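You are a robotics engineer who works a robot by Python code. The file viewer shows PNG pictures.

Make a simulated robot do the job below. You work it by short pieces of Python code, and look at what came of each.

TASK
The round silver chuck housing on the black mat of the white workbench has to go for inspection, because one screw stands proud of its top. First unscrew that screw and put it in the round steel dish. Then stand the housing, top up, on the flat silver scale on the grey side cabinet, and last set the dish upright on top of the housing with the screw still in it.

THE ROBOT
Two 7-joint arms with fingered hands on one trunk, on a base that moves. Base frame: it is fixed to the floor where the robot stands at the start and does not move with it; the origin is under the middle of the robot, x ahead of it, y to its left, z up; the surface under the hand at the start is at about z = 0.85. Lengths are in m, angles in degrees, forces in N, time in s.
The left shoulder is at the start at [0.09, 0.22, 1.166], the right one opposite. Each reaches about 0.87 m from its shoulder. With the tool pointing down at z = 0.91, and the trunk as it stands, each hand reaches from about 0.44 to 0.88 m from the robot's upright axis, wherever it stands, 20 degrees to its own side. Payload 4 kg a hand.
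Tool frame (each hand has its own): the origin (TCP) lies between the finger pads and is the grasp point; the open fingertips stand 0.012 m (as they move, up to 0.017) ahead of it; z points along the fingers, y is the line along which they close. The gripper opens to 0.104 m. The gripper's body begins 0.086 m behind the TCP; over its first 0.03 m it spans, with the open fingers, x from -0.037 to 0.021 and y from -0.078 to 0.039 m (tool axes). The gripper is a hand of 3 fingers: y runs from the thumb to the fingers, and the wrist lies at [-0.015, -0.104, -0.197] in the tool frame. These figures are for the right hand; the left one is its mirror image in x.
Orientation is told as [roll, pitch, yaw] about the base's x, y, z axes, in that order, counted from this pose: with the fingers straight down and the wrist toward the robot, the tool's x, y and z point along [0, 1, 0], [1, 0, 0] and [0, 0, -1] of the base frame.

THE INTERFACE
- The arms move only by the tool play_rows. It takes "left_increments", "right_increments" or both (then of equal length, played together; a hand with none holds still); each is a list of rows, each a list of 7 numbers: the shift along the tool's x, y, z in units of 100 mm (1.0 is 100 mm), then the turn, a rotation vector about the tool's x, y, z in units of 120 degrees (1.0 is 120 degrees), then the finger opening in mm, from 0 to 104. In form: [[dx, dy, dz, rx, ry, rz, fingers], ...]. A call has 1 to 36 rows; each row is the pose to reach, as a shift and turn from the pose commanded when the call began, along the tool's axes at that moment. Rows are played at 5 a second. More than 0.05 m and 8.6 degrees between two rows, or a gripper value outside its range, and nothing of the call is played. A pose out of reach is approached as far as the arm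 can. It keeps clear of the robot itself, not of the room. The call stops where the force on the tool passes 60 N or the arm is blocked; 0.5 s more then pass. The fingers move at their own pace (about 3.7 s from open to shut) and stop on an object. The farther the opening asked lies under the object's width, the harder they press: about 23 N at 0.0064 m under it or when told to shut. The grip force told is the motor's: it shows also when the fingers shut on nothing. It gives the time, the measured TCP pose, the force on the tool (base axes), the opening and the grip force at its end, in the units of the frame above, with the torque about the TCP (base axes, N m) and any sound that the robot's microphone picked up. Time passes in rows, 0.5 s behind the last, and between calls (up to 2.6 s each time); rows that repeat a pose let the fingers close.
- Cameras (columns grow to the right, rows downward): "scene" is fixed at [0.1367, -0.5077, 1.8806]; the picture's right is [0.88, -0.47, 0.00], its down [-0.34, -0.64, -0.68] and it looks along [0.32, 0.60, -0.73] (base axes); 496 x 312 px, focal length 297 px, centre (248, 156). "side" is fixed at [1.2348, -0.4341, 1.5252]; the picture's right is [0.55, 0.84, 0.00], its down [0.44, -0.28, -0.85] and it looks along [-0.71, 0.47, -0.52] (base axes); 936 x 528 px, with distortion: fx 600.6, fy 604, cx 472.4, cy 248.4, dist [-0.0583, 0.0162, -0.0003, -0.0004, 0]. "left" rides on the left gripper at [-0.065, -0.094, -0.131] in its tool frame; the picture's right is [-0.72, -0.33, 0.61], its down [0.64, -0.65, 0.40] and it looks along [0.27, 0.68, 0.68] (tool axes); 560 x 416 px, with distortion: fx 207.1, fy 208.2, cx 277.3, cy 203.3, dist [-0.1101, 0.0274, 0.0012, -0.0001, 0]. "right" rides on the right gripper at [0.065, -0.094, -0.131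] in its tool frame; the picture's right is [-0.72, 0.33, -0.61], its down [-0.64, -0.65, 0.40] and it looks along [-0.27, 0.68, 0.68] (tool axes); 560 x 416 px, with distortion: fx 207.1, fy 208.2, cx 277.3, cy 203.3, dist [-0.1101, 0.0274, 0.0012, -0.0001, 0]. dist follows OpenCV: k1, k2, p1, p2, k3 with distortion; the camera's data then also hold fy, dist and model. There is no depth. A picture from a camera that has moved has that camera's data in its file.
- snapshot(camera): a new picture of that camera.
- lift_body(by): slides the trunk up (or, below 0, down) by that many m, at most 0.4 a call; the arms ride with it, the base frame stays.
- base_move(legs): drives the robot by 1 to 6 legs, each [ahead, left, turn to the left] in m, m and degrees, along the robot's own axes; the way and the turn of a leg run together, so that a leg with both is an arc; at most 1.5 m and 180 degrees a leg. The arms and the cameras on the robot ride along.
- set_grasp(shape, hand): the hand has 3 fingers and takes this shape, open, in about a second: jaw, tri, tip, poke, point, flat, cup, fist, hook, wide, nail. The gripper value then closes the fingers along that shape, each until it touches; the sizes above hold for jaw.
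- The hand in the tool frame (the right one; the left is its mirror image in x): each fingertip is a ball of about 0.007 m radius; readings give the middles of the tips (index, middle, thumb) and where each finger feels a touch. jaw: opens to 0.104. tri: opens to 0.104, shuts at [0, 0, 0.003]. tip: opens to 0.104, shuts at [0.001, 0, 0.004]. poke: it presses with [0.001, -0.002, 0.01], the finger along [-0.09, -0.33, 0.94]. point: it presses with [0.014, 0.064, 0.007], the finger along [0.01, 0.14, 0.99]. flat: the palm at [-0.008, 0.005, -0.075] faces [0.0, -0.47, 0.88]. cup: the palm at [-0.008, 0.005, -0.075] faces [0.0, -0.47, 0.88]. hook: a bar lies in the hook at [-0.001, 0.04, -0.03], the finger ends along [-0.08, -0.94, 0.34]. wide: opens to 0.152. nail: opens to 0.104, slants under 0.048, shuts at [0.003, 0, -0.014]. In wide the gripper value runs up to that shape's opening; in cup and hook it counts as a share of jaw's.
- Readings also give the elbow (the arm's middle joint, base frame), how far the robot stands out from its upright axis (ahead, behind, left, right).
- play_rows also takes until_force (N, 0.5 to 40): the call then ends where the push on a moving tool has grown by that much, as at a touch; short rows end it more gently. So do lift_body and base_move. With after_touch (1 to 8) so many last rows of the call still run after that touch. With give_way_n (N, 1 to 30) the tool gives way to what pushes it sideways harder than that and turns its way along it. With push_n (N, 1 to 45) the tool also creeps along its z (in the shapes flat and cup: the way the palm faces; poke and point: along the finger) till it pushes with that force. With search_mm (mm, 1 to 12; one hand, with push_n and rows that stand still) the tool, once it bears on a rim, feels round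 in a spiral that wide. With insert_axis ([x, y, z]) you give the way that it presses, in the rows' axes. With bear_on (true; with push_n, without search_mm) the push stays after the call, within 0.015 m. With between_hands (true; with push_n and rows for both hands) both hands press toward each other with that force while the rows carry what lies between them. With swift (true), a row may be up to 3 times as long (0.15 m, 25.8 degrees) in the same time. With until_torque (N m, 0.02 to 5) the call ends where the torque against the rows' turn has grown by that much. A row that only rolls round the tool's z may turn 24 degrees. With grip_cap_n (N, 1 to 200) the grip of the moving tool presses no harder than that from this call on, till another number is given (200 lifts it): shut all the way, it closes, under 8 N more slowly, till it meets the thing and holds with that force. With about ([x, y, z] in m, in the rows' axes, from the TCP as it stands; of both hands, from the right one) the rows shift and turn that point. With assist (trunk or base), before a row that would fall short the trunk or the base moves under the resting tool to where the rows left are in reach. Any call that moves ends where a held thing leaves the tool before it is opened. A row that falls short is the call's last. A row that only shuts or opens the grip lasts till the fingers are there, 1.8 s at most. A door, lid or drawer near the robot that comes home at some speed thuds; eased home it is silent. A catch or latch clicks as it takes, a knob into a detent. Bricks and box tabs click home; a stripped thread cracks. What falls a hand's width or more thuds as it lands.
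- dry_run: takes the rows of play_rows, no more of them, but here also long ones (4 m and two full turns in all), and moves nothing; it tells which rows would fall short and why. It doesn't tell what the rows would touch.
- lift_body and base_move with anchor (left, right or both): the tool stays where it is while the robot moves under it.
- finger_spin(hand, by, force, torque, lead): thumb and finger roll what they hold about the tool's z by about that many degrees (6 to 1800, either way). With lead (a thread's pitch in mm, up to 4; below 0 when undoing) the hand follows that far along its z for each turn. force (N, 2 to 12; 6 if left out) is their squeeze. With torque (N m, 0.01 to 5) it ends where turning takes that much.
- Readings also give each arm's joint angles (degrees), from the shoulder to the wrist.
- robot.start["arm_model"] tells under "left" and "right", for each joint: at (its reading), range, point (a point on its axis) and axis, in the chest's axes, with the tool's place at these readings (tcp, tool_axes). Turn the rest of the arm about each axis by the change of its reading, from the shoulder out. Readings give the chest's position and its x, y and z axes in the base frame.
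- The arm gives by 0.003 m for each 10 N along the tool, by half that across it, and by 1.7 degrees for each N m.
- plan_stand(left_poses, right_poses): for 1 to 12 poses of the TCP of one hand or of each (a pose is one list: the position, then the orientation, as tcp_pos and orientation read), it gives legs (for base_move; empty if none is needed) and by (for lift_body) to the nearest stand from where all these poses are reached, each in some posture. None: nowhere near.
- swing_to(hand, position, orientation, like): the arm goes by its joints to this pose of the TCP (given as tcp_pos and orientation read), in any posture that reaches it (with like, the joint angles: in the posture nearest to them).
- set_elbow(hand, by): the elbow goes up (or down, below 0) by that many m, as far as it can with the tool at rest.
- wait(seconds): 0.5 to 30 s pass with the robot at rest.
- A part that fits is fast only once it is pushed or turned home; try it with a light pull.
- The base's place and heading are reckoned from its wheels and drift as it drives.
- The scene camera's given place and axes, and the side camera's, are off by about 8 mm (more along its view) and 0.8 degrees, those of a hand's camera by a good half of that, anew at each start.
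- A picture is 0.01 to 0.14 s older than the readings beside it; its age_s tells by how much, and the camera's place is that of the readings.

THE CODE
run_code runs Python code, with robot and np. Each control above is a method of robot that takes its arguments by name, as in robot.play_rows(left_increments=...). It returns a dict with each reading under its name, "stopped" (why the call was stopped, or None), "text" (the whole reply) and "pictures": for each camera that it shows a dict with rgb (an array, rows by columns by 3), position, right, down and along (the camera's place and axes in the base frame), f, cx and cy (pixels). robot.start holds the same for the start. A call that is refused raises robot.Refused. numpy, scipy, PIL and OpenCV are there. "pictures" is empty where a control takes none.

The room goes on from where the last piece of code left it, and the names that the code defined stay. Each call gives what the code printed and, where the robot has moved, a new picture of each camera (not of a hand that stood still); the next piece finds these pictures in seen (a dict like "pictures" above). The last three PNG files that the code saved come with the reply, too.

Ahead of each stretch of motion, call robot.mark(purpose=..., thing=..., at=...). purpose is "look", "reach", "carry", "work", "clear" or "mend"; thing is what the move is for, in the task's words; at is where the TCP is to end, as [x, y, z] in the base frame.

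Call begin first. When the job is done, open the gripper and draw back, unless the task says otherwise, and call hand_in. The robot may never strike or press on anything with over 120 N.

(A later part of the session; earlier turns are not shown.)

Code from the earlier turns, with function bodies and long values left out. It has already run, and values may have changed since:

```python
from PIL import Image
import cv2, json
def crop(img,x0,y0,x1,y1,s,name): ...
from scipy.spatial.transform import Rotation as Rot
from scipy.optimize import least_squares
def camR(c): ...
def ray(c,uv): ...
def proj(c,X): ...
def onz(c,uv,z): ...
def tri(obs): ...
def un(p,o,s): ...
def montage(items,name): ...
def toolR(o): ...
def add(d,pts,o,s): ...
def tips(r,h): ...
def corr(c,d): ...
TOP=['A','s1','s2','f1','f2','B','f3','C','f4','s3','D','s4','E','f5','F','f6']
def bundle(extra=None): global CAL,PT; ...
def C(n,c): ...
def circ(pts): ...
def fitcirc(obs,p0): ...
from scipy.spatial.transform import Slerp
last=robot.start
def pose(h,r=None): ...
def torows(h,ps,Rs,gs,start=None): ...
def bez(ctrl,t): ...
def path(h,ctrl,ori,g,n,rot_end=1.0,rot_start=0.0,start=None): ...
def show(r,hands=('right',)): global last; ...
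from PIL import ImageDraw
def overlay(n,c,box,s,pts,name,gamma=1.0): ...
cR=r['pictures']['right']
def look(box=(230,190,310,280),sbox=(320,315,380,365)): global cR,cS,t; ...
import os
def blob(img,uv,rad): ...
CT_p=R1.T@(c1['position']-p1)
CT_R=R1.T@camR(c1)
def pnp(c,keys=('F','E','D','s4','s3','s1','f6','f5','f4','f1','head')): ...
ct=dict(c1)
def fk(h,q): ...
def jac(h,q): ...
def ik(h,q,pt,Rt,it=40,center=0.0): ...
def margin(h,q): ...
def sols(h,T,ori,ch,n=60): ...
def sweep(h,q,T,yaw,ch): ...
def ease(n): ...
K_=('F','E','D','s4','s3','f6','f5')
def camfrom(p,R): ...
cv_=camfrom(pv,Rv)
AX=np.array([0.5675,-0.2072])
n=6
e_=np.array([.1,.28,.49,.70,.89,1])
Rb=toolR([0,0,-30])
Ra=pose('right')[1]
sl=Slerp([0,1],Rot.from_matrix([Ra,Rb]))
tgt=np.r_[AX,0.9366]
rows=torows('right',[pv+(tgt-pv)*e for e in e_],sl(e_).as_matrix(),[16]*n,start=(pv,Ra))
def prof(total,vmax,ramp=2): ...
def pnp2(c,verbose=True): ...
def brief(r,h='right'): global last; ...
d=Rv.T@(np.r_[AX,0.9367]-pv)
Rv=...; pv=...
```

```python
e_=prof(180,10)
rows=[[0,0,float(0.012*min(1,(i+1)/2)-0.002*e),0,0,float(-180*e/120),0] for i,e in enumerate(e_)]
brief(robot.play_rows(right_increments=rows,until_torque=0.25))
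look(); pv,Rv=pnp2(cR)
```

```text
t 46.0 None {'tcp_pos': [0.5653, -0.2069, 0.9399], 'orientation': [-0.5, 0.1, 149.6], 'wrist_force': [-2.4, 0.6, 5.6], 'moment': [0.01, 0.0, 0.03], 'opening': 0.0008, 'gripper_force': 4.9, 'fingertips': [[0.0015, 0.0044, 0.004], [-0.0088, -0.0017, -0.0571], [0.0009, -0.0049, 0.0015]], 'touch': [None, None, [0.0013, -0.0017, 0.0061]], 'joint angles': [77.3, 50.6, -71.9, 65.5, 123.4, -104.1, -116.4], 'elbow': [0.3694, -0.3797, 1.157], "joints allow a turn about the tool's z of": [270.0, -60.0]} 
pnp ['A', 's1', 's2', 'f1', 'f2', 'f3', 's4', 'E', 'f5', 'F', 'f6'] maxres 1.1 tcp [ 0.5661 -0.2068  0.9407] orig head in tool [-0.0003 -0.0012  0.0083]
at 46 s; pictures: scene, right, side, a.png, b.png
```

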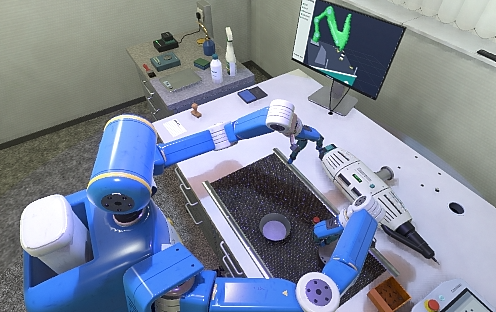

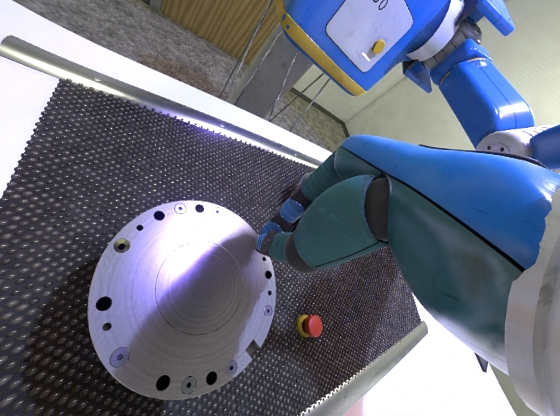

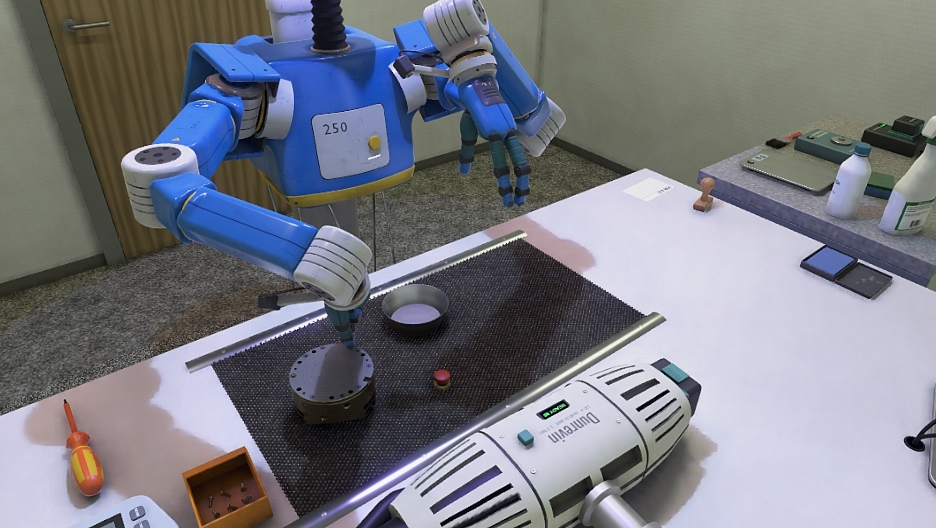

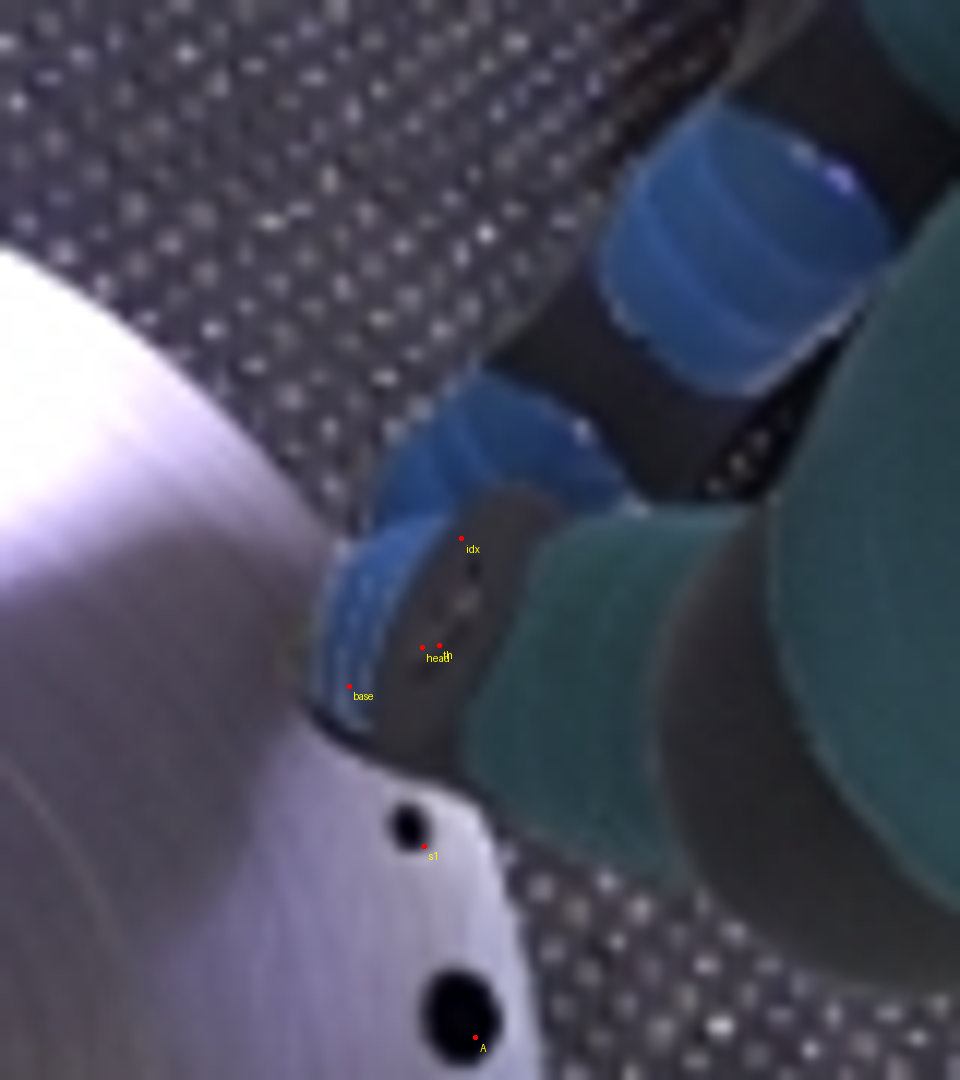

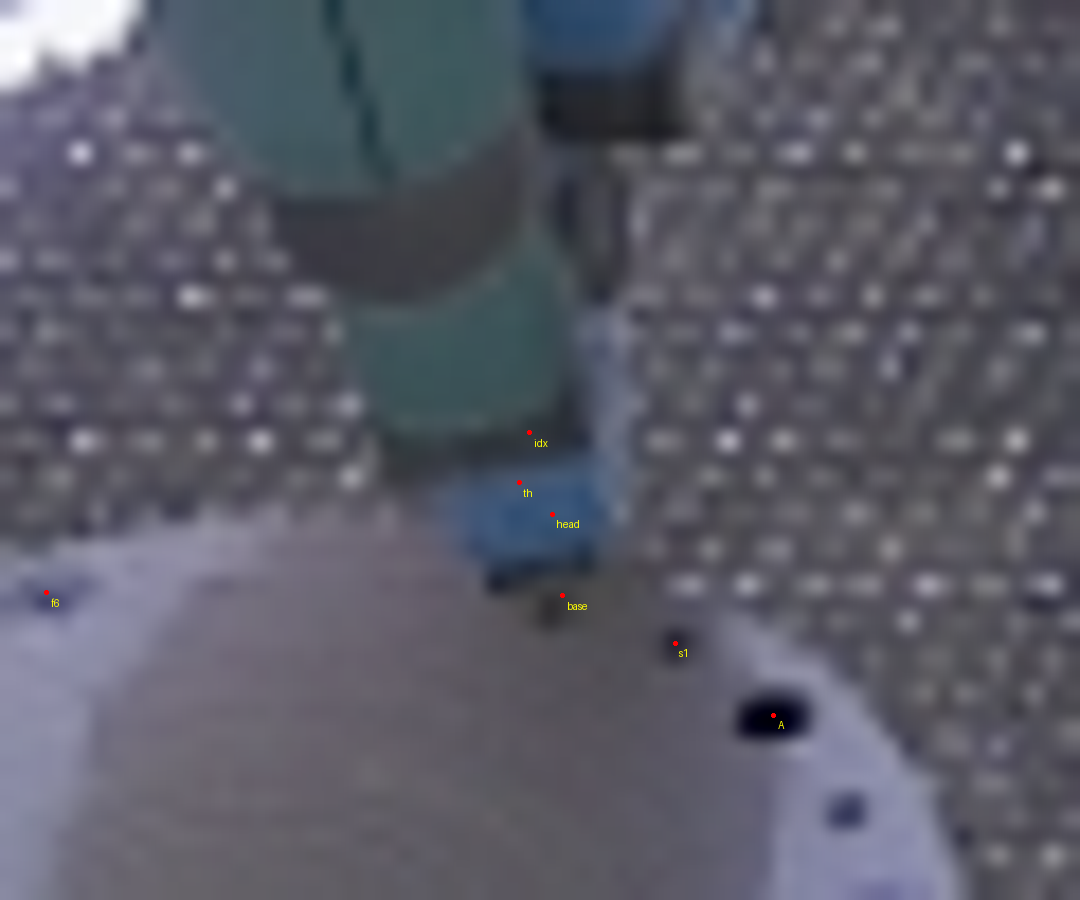

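```python
brief(robot.play_rows(right_increments=[[0,0,-0.01,0,0,0,18]]))
look(); pv,Rv=pnp2(cR)
cv_=camfrom(pv,Rv)
for dz in (0,.0005,.001): print(dz,(proj(cv_,PT['head']+[0,0,dz])[0]+.5-[252,225])*36)
crop(cR['rgb'],252,225,282,255,36,'c.png')
```

```text
t 46.9 None {'tcp_pos': [0.5672, -0.2077, 0.9369], 'orientation': [-0.2, 0.0, 149.7], 'wrist_force': [0.8, 0.1, 0.3], 'moment': [0.0, 0.02, 0.05], 'opening': 0.0182, 'gripper_force': 0.0, 'fingertips': [[0.0004, 0.0153, 0.0041], [-0.0098, -0.0035, -0.049], [0.0001, -0.0177, 0.0031]], 'joint angles': [77.2, 50.3, -72.0, 65.1, 123.2, -104.1, -116.6], 'elbow': [0.3685, -0.3782, 1.1552], "joints allow a turn about the tool's z of": [270.0, -60.0]} 
pnp ['s2', 'f1', 'f2', 'f3', 's4', 'E', 'f5', 'F', 'f6'] maxres 0.8 tcp [ 0.568  -0.2071  0.9374] orig head in tool [0.0004 0.0006 0.005 ]
0 [527.0504 512.1206]
0.0005 [540.3897 505.7706]
0.001 [553.7867 499.3922]
at 47 s; pictures: scene, right, side, a.png, b.png, c.png
```

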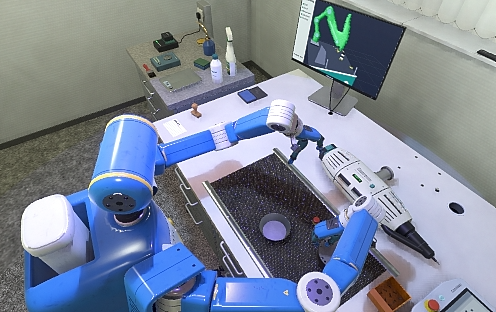

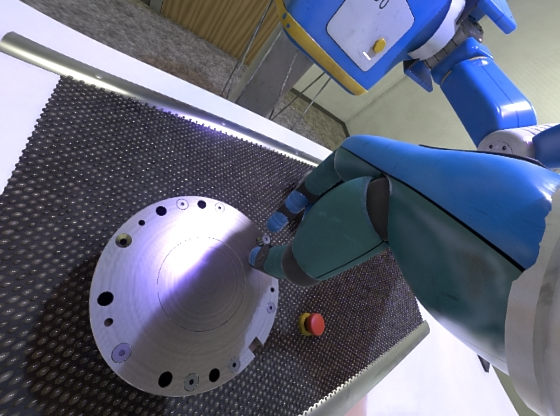

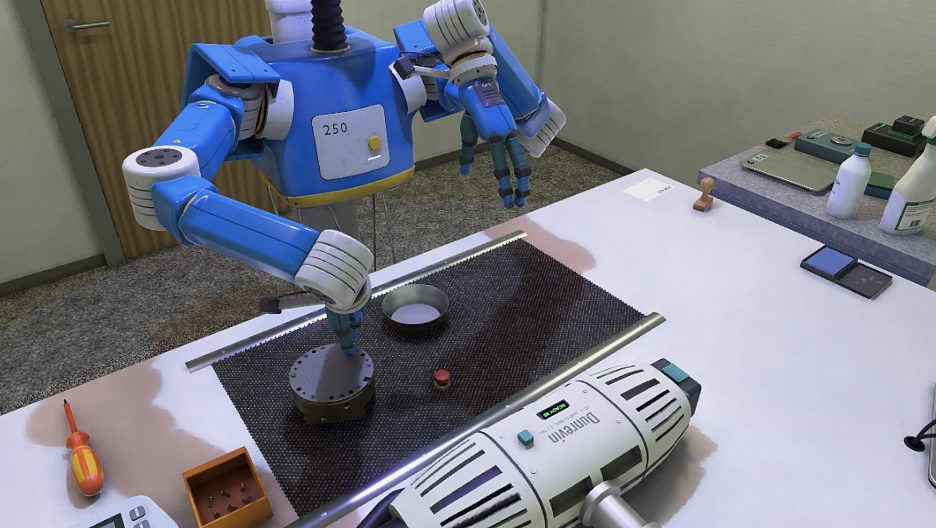

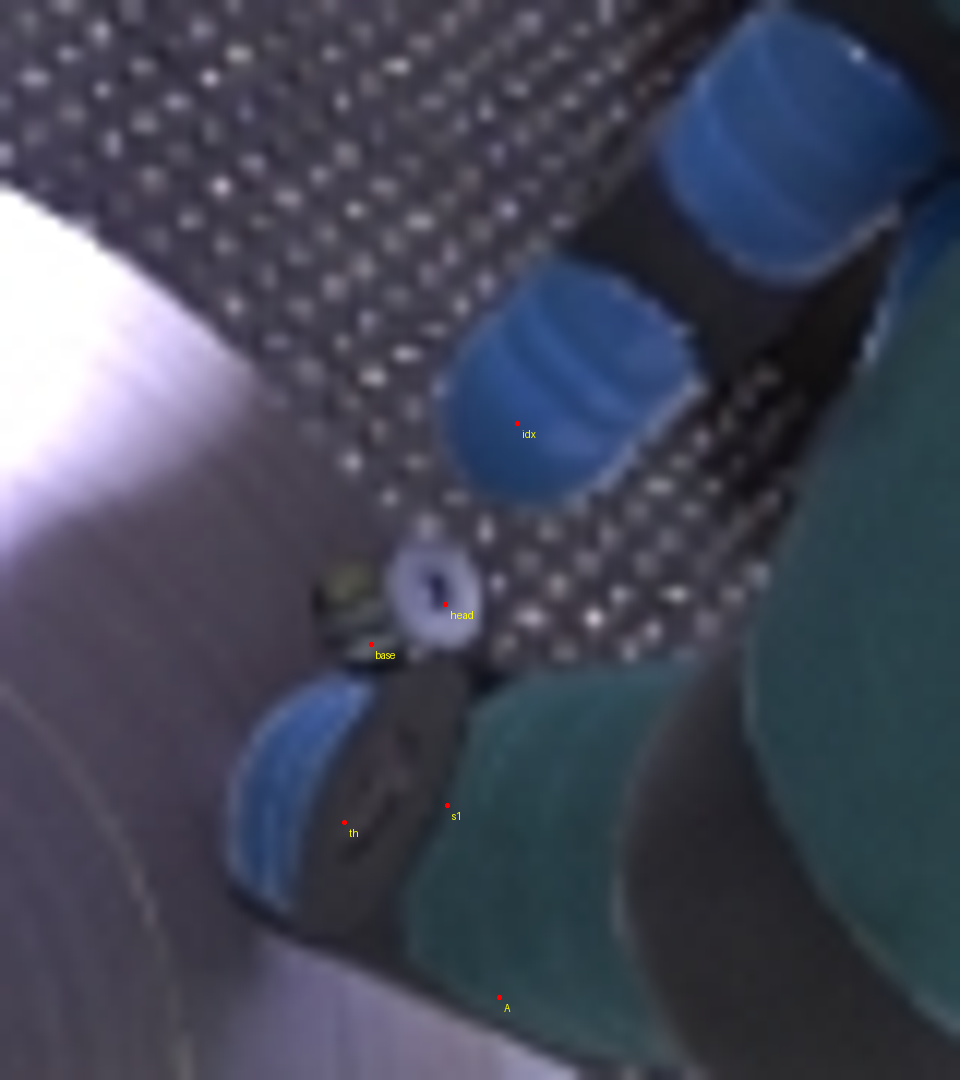

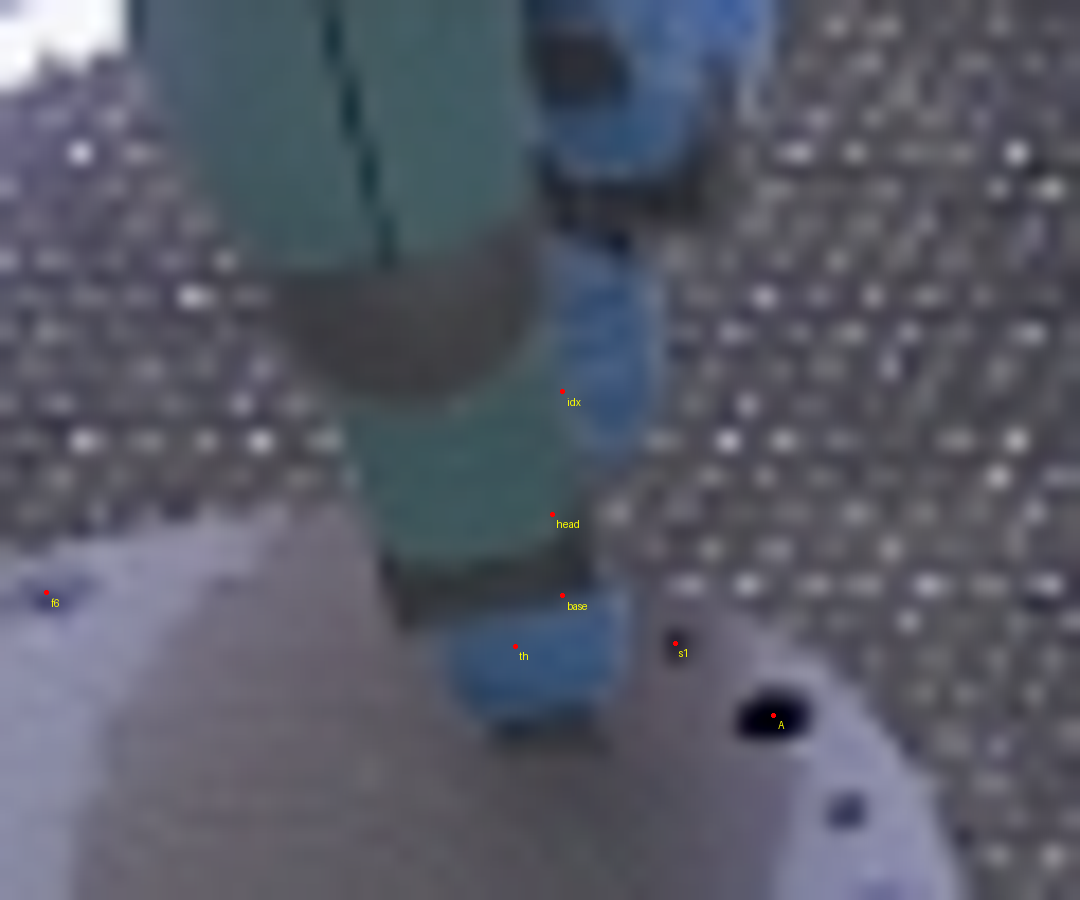

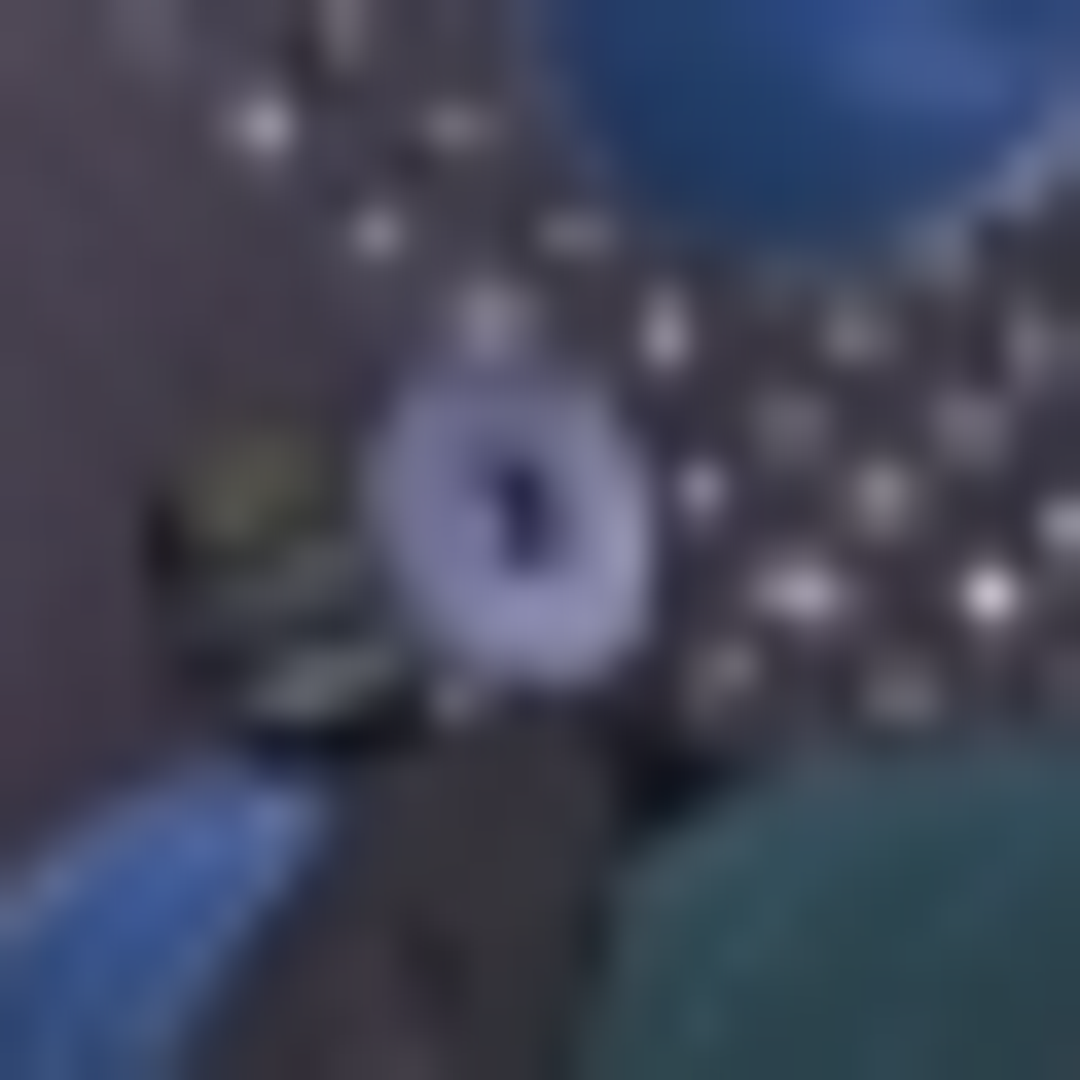

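```python
fs=sorted(os.listdir('pics')); print(len(fs),fs)
```

```text
198 ['000_left.json', '000_left.png', '000_right.json', '000_right.png', '000_scene.json', '000_scene.png', '000_side.json', '000_side.png', '001_left.json', '001_left.png', '001_right.json', '001_right.png', '001_scene.json', '001_scene.png', '001_side.json', '001_side.png', '004_left.json', '004_left.png', '004_right.json', '004_right.png', '004_scene.json', '004_scene.png', '004_side.json', '004_side.png', '007_left.json', '007_left.png', '007_right.json', '007_right.png', '007_scene.json', '007_scene.png', '007_side.json', '007_side.png', '009_left.json', '009_left.png', '009_right.json', '009_right.png', '009_scene.json', '009_scene.png', '009_side.json', '009_side.png', '011_right.json', '011_right.png', '012_side.json', '012_side.png', '013_left.json', '013_left.png', '013_right.json', '013_right.png', '013_scene.json', '013_scene.png', '013_side.json', '013_side.png', '016_right.json', '016_right.png', '017_side.json', '017_side.png', '018_left.json', '018_left.png', '018_right.json', '018_right.png', '018_scene.json', '018_scene.png', '018_side.json', '018_side.png', '019_left.json', '019_left.png', '021_right.json', '021_right.png', '022_side.json', '022_side.png', '023_left.json', '023_left.png', '023_right.json', '023_right.png', '023_scene.json', '023_scene.png', '023_side.json', '023_side.png', '025_right.json', '025_right.png', '026_side.json', '026_side.png', '027_left.json', '027_left.png', '027_right.json', '027_right.png', '027_scene.json', '027_scene.png', '027_side.json', '027_side.png', '030_right.json', '030_right.png', '031_side.json', '031_side.png', '032_left.json', '032_left.png', '032_right.json', '032_right.png', '032_scene.json', '032_scene.png', '032_side.json', '032_side.png',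 '035_right.json', '035_right.png', '036_side.json', '036_side.png', '037_left.json', '037_left.png', '037_right.json', '037_right.png', '037_scene.json', '037_scene.png', '037_side.json', '037_side.png', '039_right.json', '039_right.png', '040_side.json', '040_side.png', '041_left.json', '041_left.png', '041_right.json', '041_right.png', '041_scene.json', '041_scene.png', '041_side.json', '041_side.png', '043_right.json', '043_right.png', '044_side.json', '044_side.png', '045_left.json', '045_left.png', '045_right.json', '045_right.png', '045_scene.json', '045_scene.png', '045_side.json', '045_side.png', '047_right.json', '047_right.png', '048_side.json', '048_side.png', '049_left.json', '049_left.png', '049_right.json', '049_right.png', '049_scene.json', '049_scene.png', '049_side.json', '049_side.png', '051_right.json', '051_right.png', '052_side.json', '052_side.png', '054_left.json', '054_left.png', '054_right.json', '054_right.png', '054_scene.json', '054_scene.png', '054_side.json', '054_side.png', '056_right.json', '056_right.png', '057_side.json', '057_side.png', '058_left.json', '058_left.png', '058_right.json', '058_right.png', '058_scene.json', '058_scene.png', '058_side.json', '058_side.png', '060_right.json', '060_right.png', '061_side.json', '061_side.png', '062_left.json', '062_left.png', '062_right.json', '062_right.png', '062_scene.json', '062_scene.png', '062_side.json', '062_side.png', '064_right.json', '064_right.png', '065_side.json', '065_side.png', '066_left.json', '066_left.png', '066_right.json', '066_right.png', '066_scene.json', '066_scene.png', '066_side.json', '066_side.png']
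at 47 s; pictures: none, as the robot has not moved
```

```python
def load(n):
    c=json.load(open(f'pics/{n}.json')); c={k:(np.array(v) if isinstance(v,list) else v) for k,v in c.items()}; c['rgb']=np.array(Image.open(f'pics/{n}.png').convert('RGB')); return c
ids=['011','021','025','035','039','047','051','064']
tiles=[]
for i in ids:
    c=load(i+'_right'); p,R=pnp2(c); cv_=camfrom(p,R)
    # rectify on the plane of the original head top, +-10 mm round the screw axis
    g=np.linspace(-.012,.012,384); Xg,Yg=np.meshgrid(g,g)
    W=np.c_[AX[0]-Yg.ravel(),AX[1]-Xg.ravel(),np.full(Xg.size,.9324)]
    uv=proj(cv_,W).reshape(384,384,2).astype(np.float32)
    im=cv2.remap(c['rgb'],uv[...,0],uv[...,1],cv2.INTER_CUBIC); im=np.clip(im*1.7,0,255).astype(np.uint8)
    im=Image.fromarray(im); d=ImageDraw.Draw(im); rr=3.7*16; d.ellipse([192-rr,192-rr,192+rr,192+rr],outline='red'); d.ellipse([190,190,194,194],fill='red'); d.text((4,4),i,fill='yellow')
    Xp=onz(cv_,proj(cv_,np.r_[AX,.9334])[0],.9324); u=192-(Xp[1]-AX[1])*16000; v=192-(Xp[0]-AX[0])*16000; d.ellipse([u-2,v-2,u+2,v+2],fill='lime')
    tiles.append(im)
m=Image.new('RGB',(384*4,768))
for i,im in enumerate(tiles): m.paste(im,(384*(i%4),384*(i//4)))
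m.save('a.png')
```

```text
pnp ['s1', 'f4', 's3', 'D', 's4', 'E', 'f5', 'F', 'f6'] maxres 0.3 tcp [ 0.5682 -0.2073  0.9357] orig head in tool [ 0.0006 -0.0007  0.0032]
pnp ['f4', 's3', 'D', 's4', 'E', 'f5', 'F', 'f6'] maxres 0.2 tcp [ 0.5659 -0.208   0.9395] orig head in tool [-0.0001  0.0016  0.0071]
pnp ['f4', 's3', 'D', 's4', 'E', 'f5', 'F', 'f6'] maxres 0.2 tcp [ 0.5679 -0.2077  0.9371] orig head in tool [ 0.0008 -0.0001  0.0047]
pnp ['A', 's1', 's2', 'f1', 'f2', 's3', 'D', 's4', 'E', 'f5', 'F', 'f6'] maxres 0.5 tcp [ 0.5677 -0.2072  0.9851] orig head in tool [0.0001 0.     0.0527]
pnp ['s3', 'D', 's4', 'E', 'f5', 'F', 'f6'] maxres 0.2 tcp [ 0.5679 -0.2076  0.9362] orig head in tool [ 0.0006 -0.0004  0.0037]
pnp ['s1', 's2', 'D', 's4', 'E', 'f5', 'F', 'f6'] maxres 0.1 tcp [ 0.5677 -0.2072  0.9414] orig head in tool [ 0.0001 -0.0002  0.009 ]
pnp ['A', 's1', 's2', 'f1', 'f2', 'B'] maxres 0.4 tcp [ 0.5685 -0.2067  0.9356] orig head in tool [-0.0009 -0.0008  0.0032]
pnp ['s2', 'f1', 'f2', 'f3', 's4', 'E', 'f5', 'F', 'f6'] maxres 0.8 tcp [ 0.568  -0.2071  0.9374] orig head in tool [0.0004 0.0006 0.005 ]
at 47 s; pictures: a.png
```

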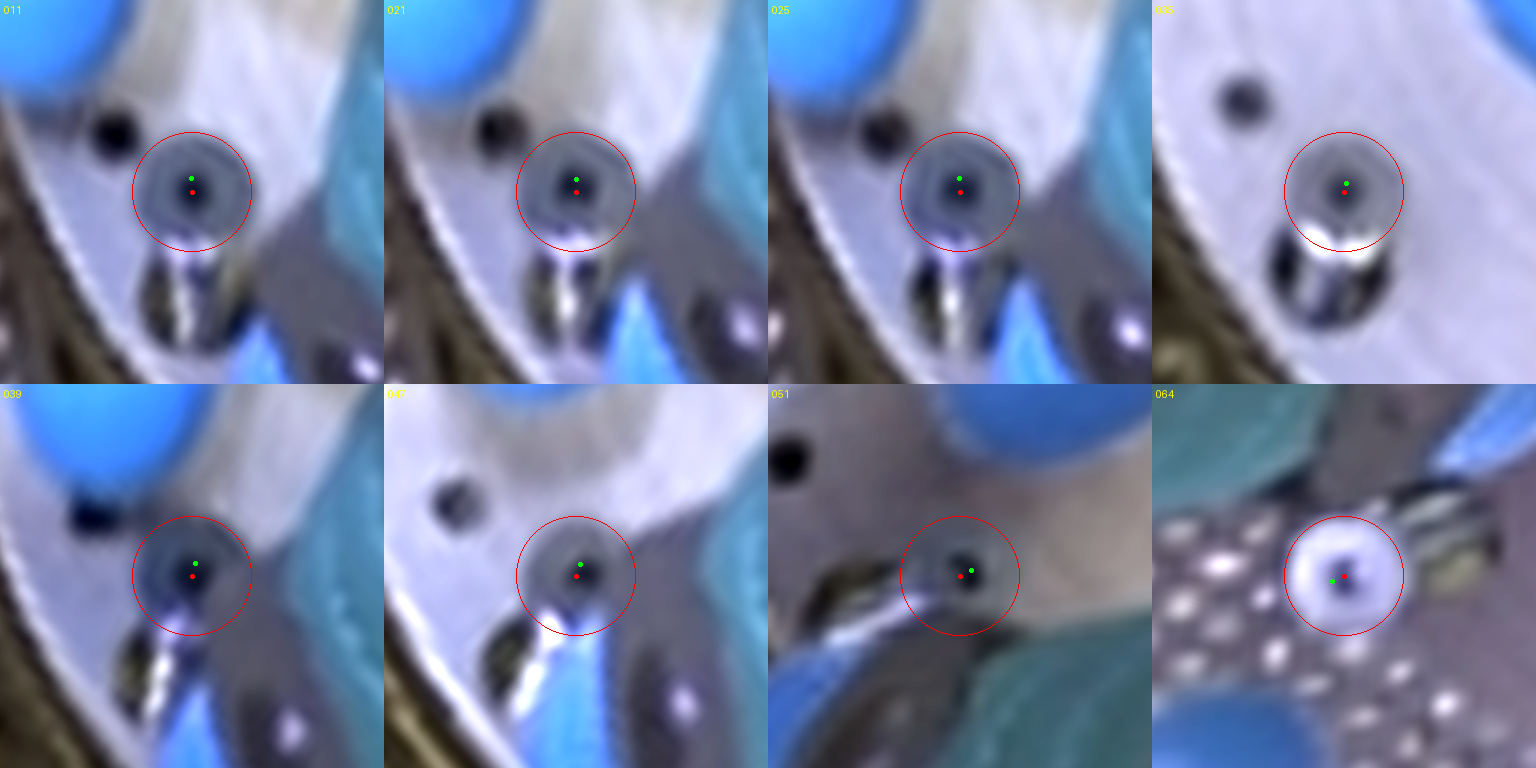

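```python
PP=np.array([0.0002,-0.0004,0.0035]); TILT=-5
def RT(yaw,tilt=None): return toolR([0,0,yaw])@Rot.from_euler('x',TILT if tilt is None else tilt,degrees=True).as_matrix()
pv,Rv=pnp2(cR); Ra=pose('right')[1]
w0=pv+Ra@PP; e_=prof(150,16)
ps=[];Rs=[]
for e in e_:
    R=RT(149.7*(1-e)+2*e,TILT*e); w=w0+(np.r_[AX,0.9335]-w0)*e+[0,0,0.002*np.sin(np.pi*e)**0.5]
    ps.append(w-R@PP);Rs.append(R)
robot.mark(purpose='work',thing='screw',at=[0.5675,-0.2072,0.936])
brief(robot.play_rows(right_increments=torows('right',ps,Rs,[18]*(len(ps)-2)+[14,14],start=(pv,Ra)),swift=True))
look(); pv,Rv=pnp2(cR); print('pinch',pv+Rv@PP,'tips',pv+np.array(last['right_fingertips'])@Rv.T)
```

```text
pnp ['s2', 'f1', 'f2', 'f3', 's4', 'E', 'f5', 'F', 'f6'] maxres 0.8 tcp [ 0.568  -0.2071  0.9374] orig head in tool [0.0004 0.0006 0.005 ]
t 49.9 None {'tcp_pos': [0.5651, -0.2078, 0.9377], 'orientation': [-0.1, -5.3, 1.7], 'wrist_force': [-0.8, 0.0, -0.9], 'moment': [0.01, 0.02, 0.0], 'opening': 0.0117, 'gripper_force': 0.2, 'fingertips': [[0.001, 0.0111, 0.0043], [-0.0098, -0.0035, -0.049], [0.0, -0.012, 0.003]], 'joint angles': [74.2, 77.7, -78.7, 124.0, 47.9, -60.4, 76.2], 'elbow': [0.2691, -0.484, 1.1964], "joints allow a turn about the tool's z of": [110.0, -220.0]} 
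pnp ['A', 's1', 's2', 'f1', 's4', 'E', 'f5', 'F', 'f6'] maxres 0.3 tcp [ 0.5664 -0.2078  0.9379] orig head in tool [0.0006 0.0005 0.0055]
pinch [ 0.5663 -0.2076  0.9344] tips [[ 0.5778 -0.2064  0.9346]
 [ 0.5588 -0.2177  0.9864]
 [ 0.5547 -0.2081  0.9338]]
at 50 s; pictures: scene, right, side, a.png, b.png
```

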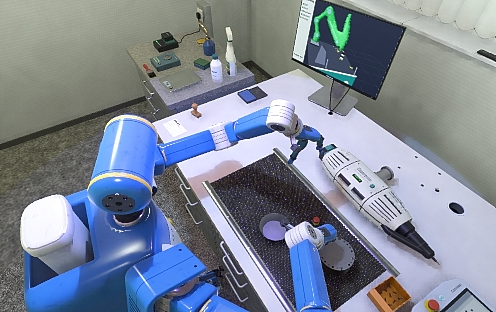

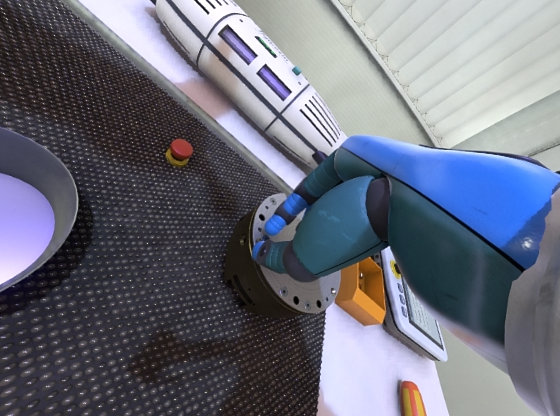

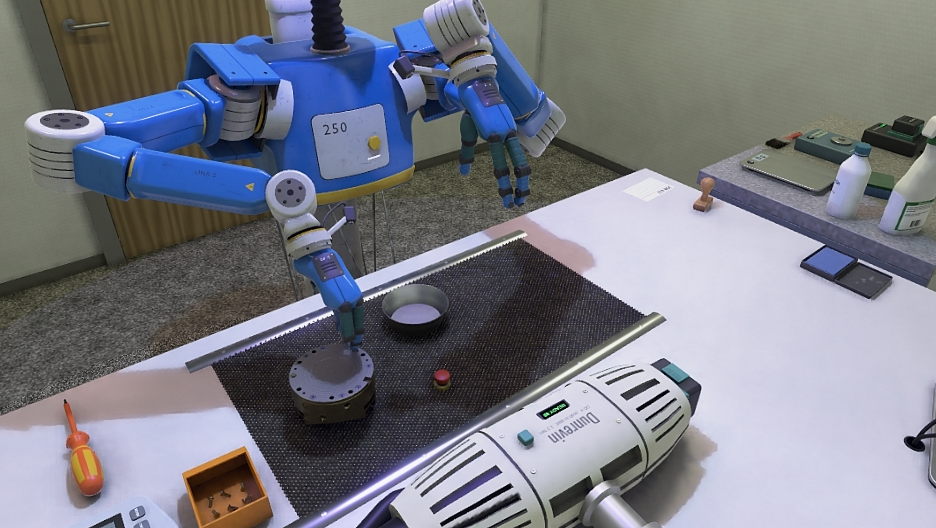

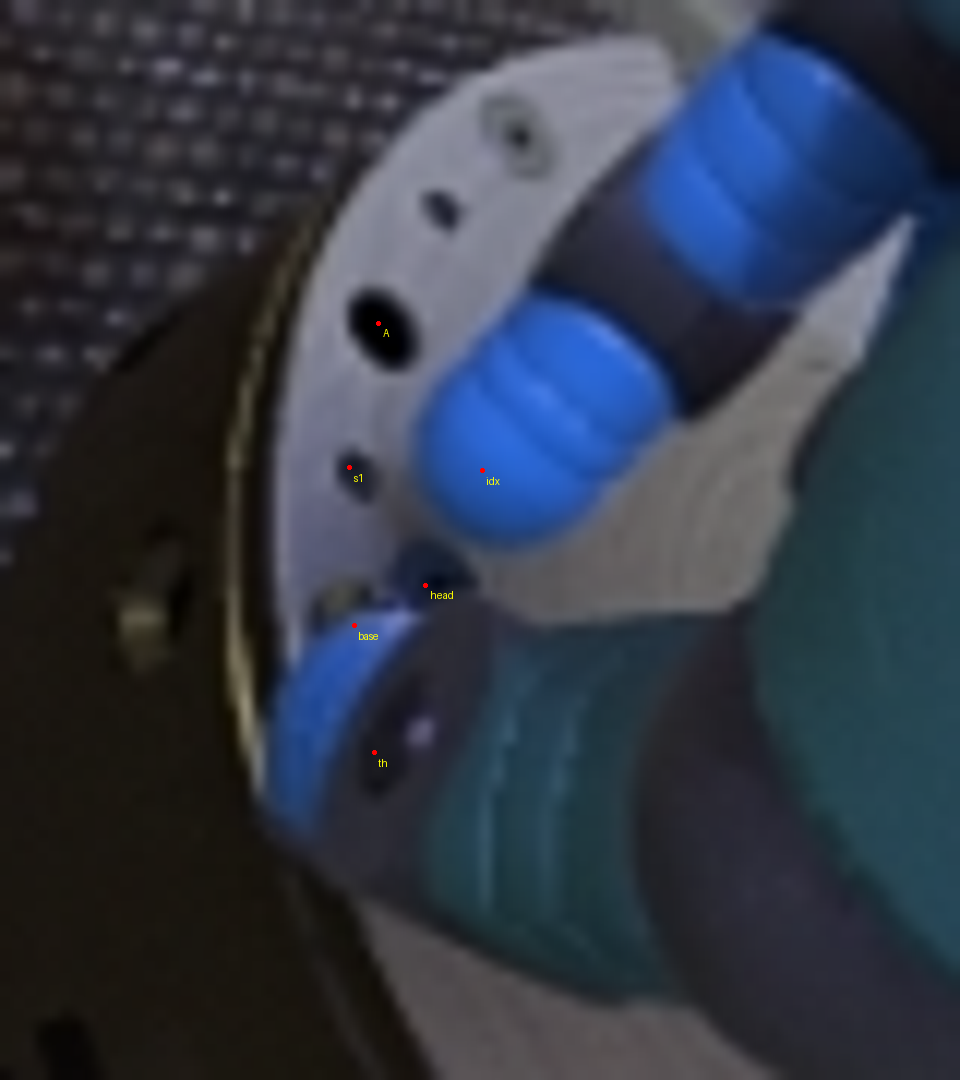

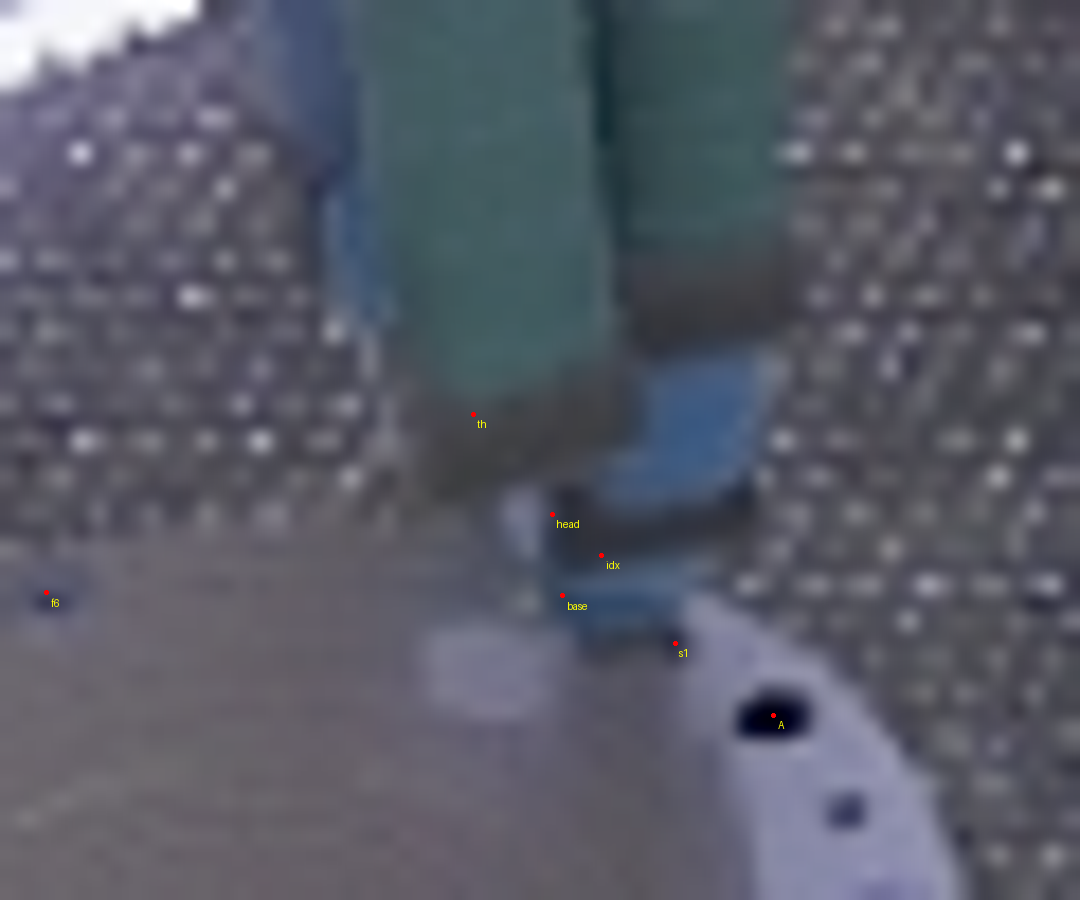

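```python
dw=np.r_[AX,0.9312]-(pv+Rv@PP)
d1=Rv.T@(dw*[1,1,0.3]); d=Rv.T@dw
rows=[list(map(float,d1*10))+[0,0,0,14],list(map(float,d*10))+[0,0,0,14],list(map(float,d*10))+[0,0,0,14],list(map(float,d*10))+[0,0,0,0]]
brief(robot.play_rows(right_increments=rows,grip_cap_n=4))
def state():
    global pv,Rv
    look(); pv,Rv=pnp2(cR); print('pinch',pv+Rv@PP,'tips',(pv+np.array(last['right_fingertips'])@Rv.T)[[0,2]], 'touch',[pv+Rv@np.array(x) for x in last.get('right_touch',[]) if x])
state()
```

```text
t 52.0 None {'tcp_pos': [0.567, -0.2057, 0.9352], 'orientation': [-0.1, -5.2, 1.8], 'wrist_force': [-0.7, 2.2, 0.5], 'mean force': [-0.64, 1.24, 1.44], 'moment': [-0.01, 0.08, -0.02], 'opening': 0.0047, 'gripper_force': 3.9, 'fingertips': [[0.0004, 0.0059, 0.0033], [-0.0084, -0.0042, -0.0533], [0.0023, -0.0123, 0.0022]], 'touch': [[0.0005, 0.0039, 0.0054], None, [-0.0035, -0.0134, 0.0105]], 'joint angles': [73.9, 77.2, -78.8, 123.6, 47.5, -60.4, 76.3], 'elbow': [0.2685, -0.4834, 1.1949], "joints allow a turn about the tool's z of": [110.0, -220.0]} 
pnp ['s2', 'f1', 's4', 'E', 'f5', 'F', 'f6'] maxres 0.2 tcp [ 0.5672 -0.2055  0.9347] orig head in tool [-0.0016 -0.0001  0.0023]
pinch [ 0.5671 -0.2053  0.9312] tips [[ 0.5734 -0.2049  0.932 ]
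 [ 0.5551 -0.2036  0.9314]] touch [array([ 0.5716, -0.2049,  0.9297]), array([ 0.5549, -0.2095,  0.9231])]
at 52 s; pictures: scene, right, side, a.png, b.png
```

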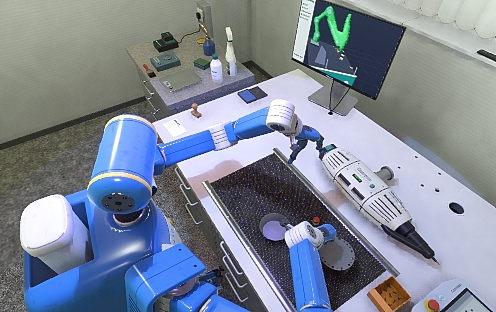

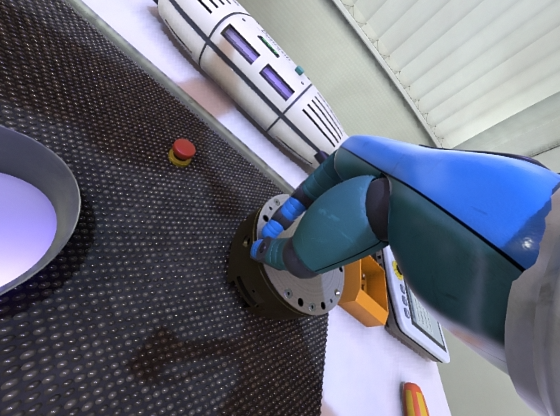

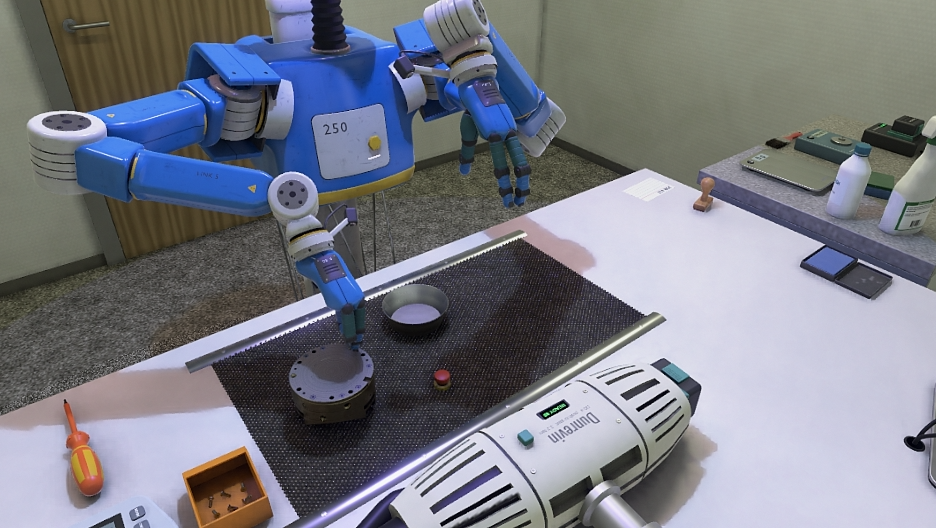

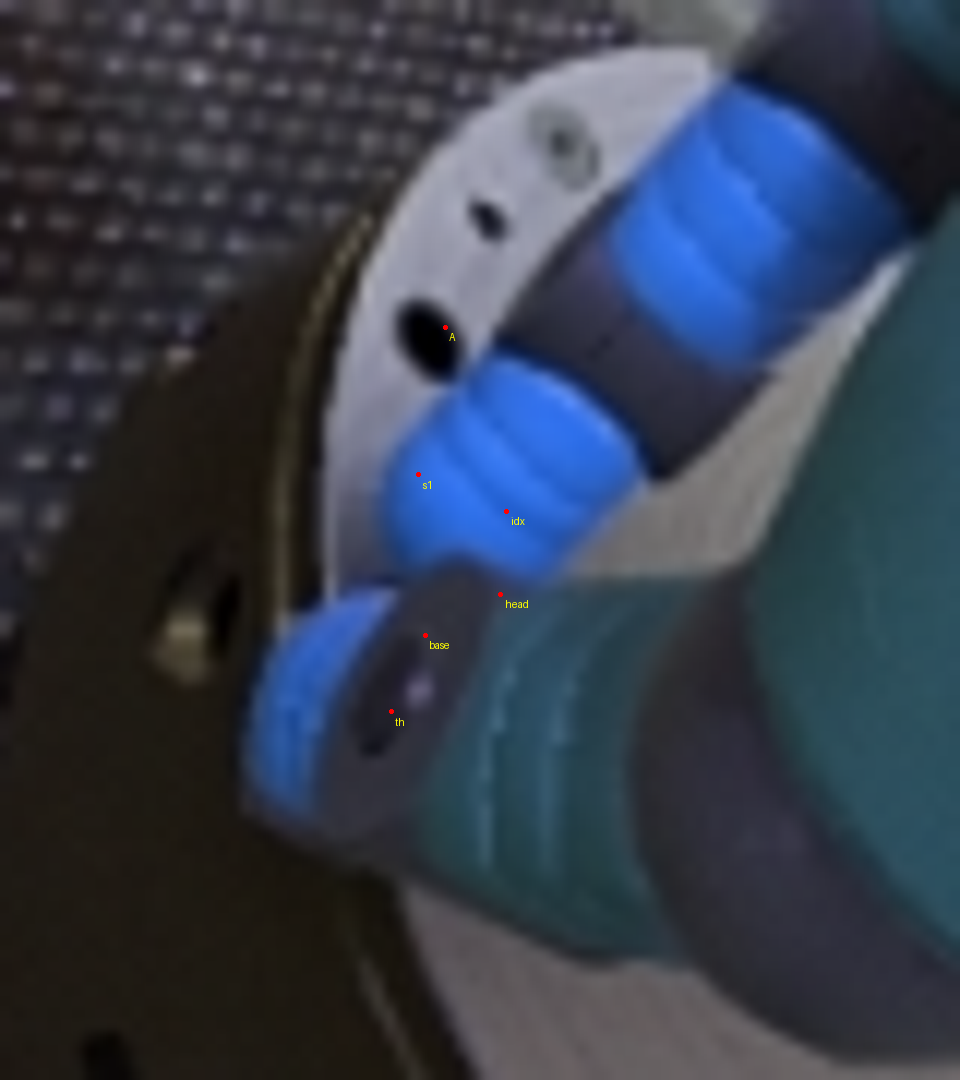

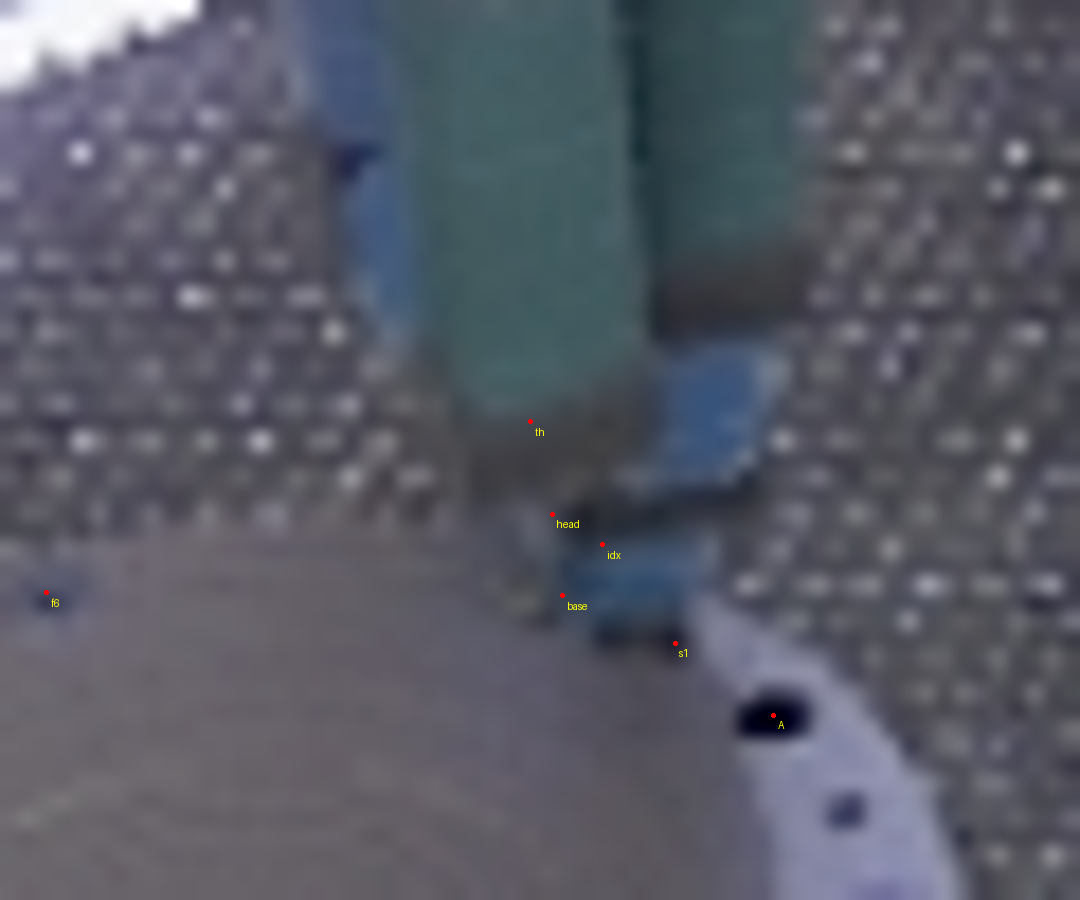

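```python
d=Rv.T@np.array([0,-0.0005,0.0012])
brief(robot.play_rows(right_increments=[list(map(float,d*10))+[0,0,0,0]]))
state()
```

```text
t 52.4 None {'tcp_pos': [0.5669, -0.2059, 0.9352], 'orientation': [-0.1, -5.2, 1.8], 'wrist_force': [-1.3, 3.4, 0.6], 'moment': [0.03, 0.03, -0.03], 'opening': 0.0051, 'gripper_force': 3.6, 'fingertips': [[0.0004, 0.0059, 0.0033], [-0.009, -0.0036, -0.0537], [0.0021, -0.0105, 0.0029]], 'touch': [[-0.0004, 0.0034, 0.0039], None, [-0.003, -0.0131, 0.011]], 'joint angles': [73.9, 77.2, -78.8, 123.6, 47.6, -60.3, 76.2], 'elbow': [0.2685, -0.4834, 1.1949], "joints allow a turn about the tool's z of": [110.0, -220.0]} 
pnp ['s2', 'f1', 's4', 'E', 'f5', 'F', 'f6'] maxres 0.2 tcp [ 0.5671 -0.2056  0.9347] orig head in tool [-0.0015 -0.0001  0.0023]
pinch [ 0.567  -0.2054  0.9312] tips [[ 0.5733 -0.205   0.9319]
 [ 0.5569 -0.2038  0.9309]] touch [array([ 0.5709, -0.2059,  0.9311]), array([ 0.5552, -0.209 ,  0.9226])]
at 52 s; pictures: scene, side, a.png, b.png
```

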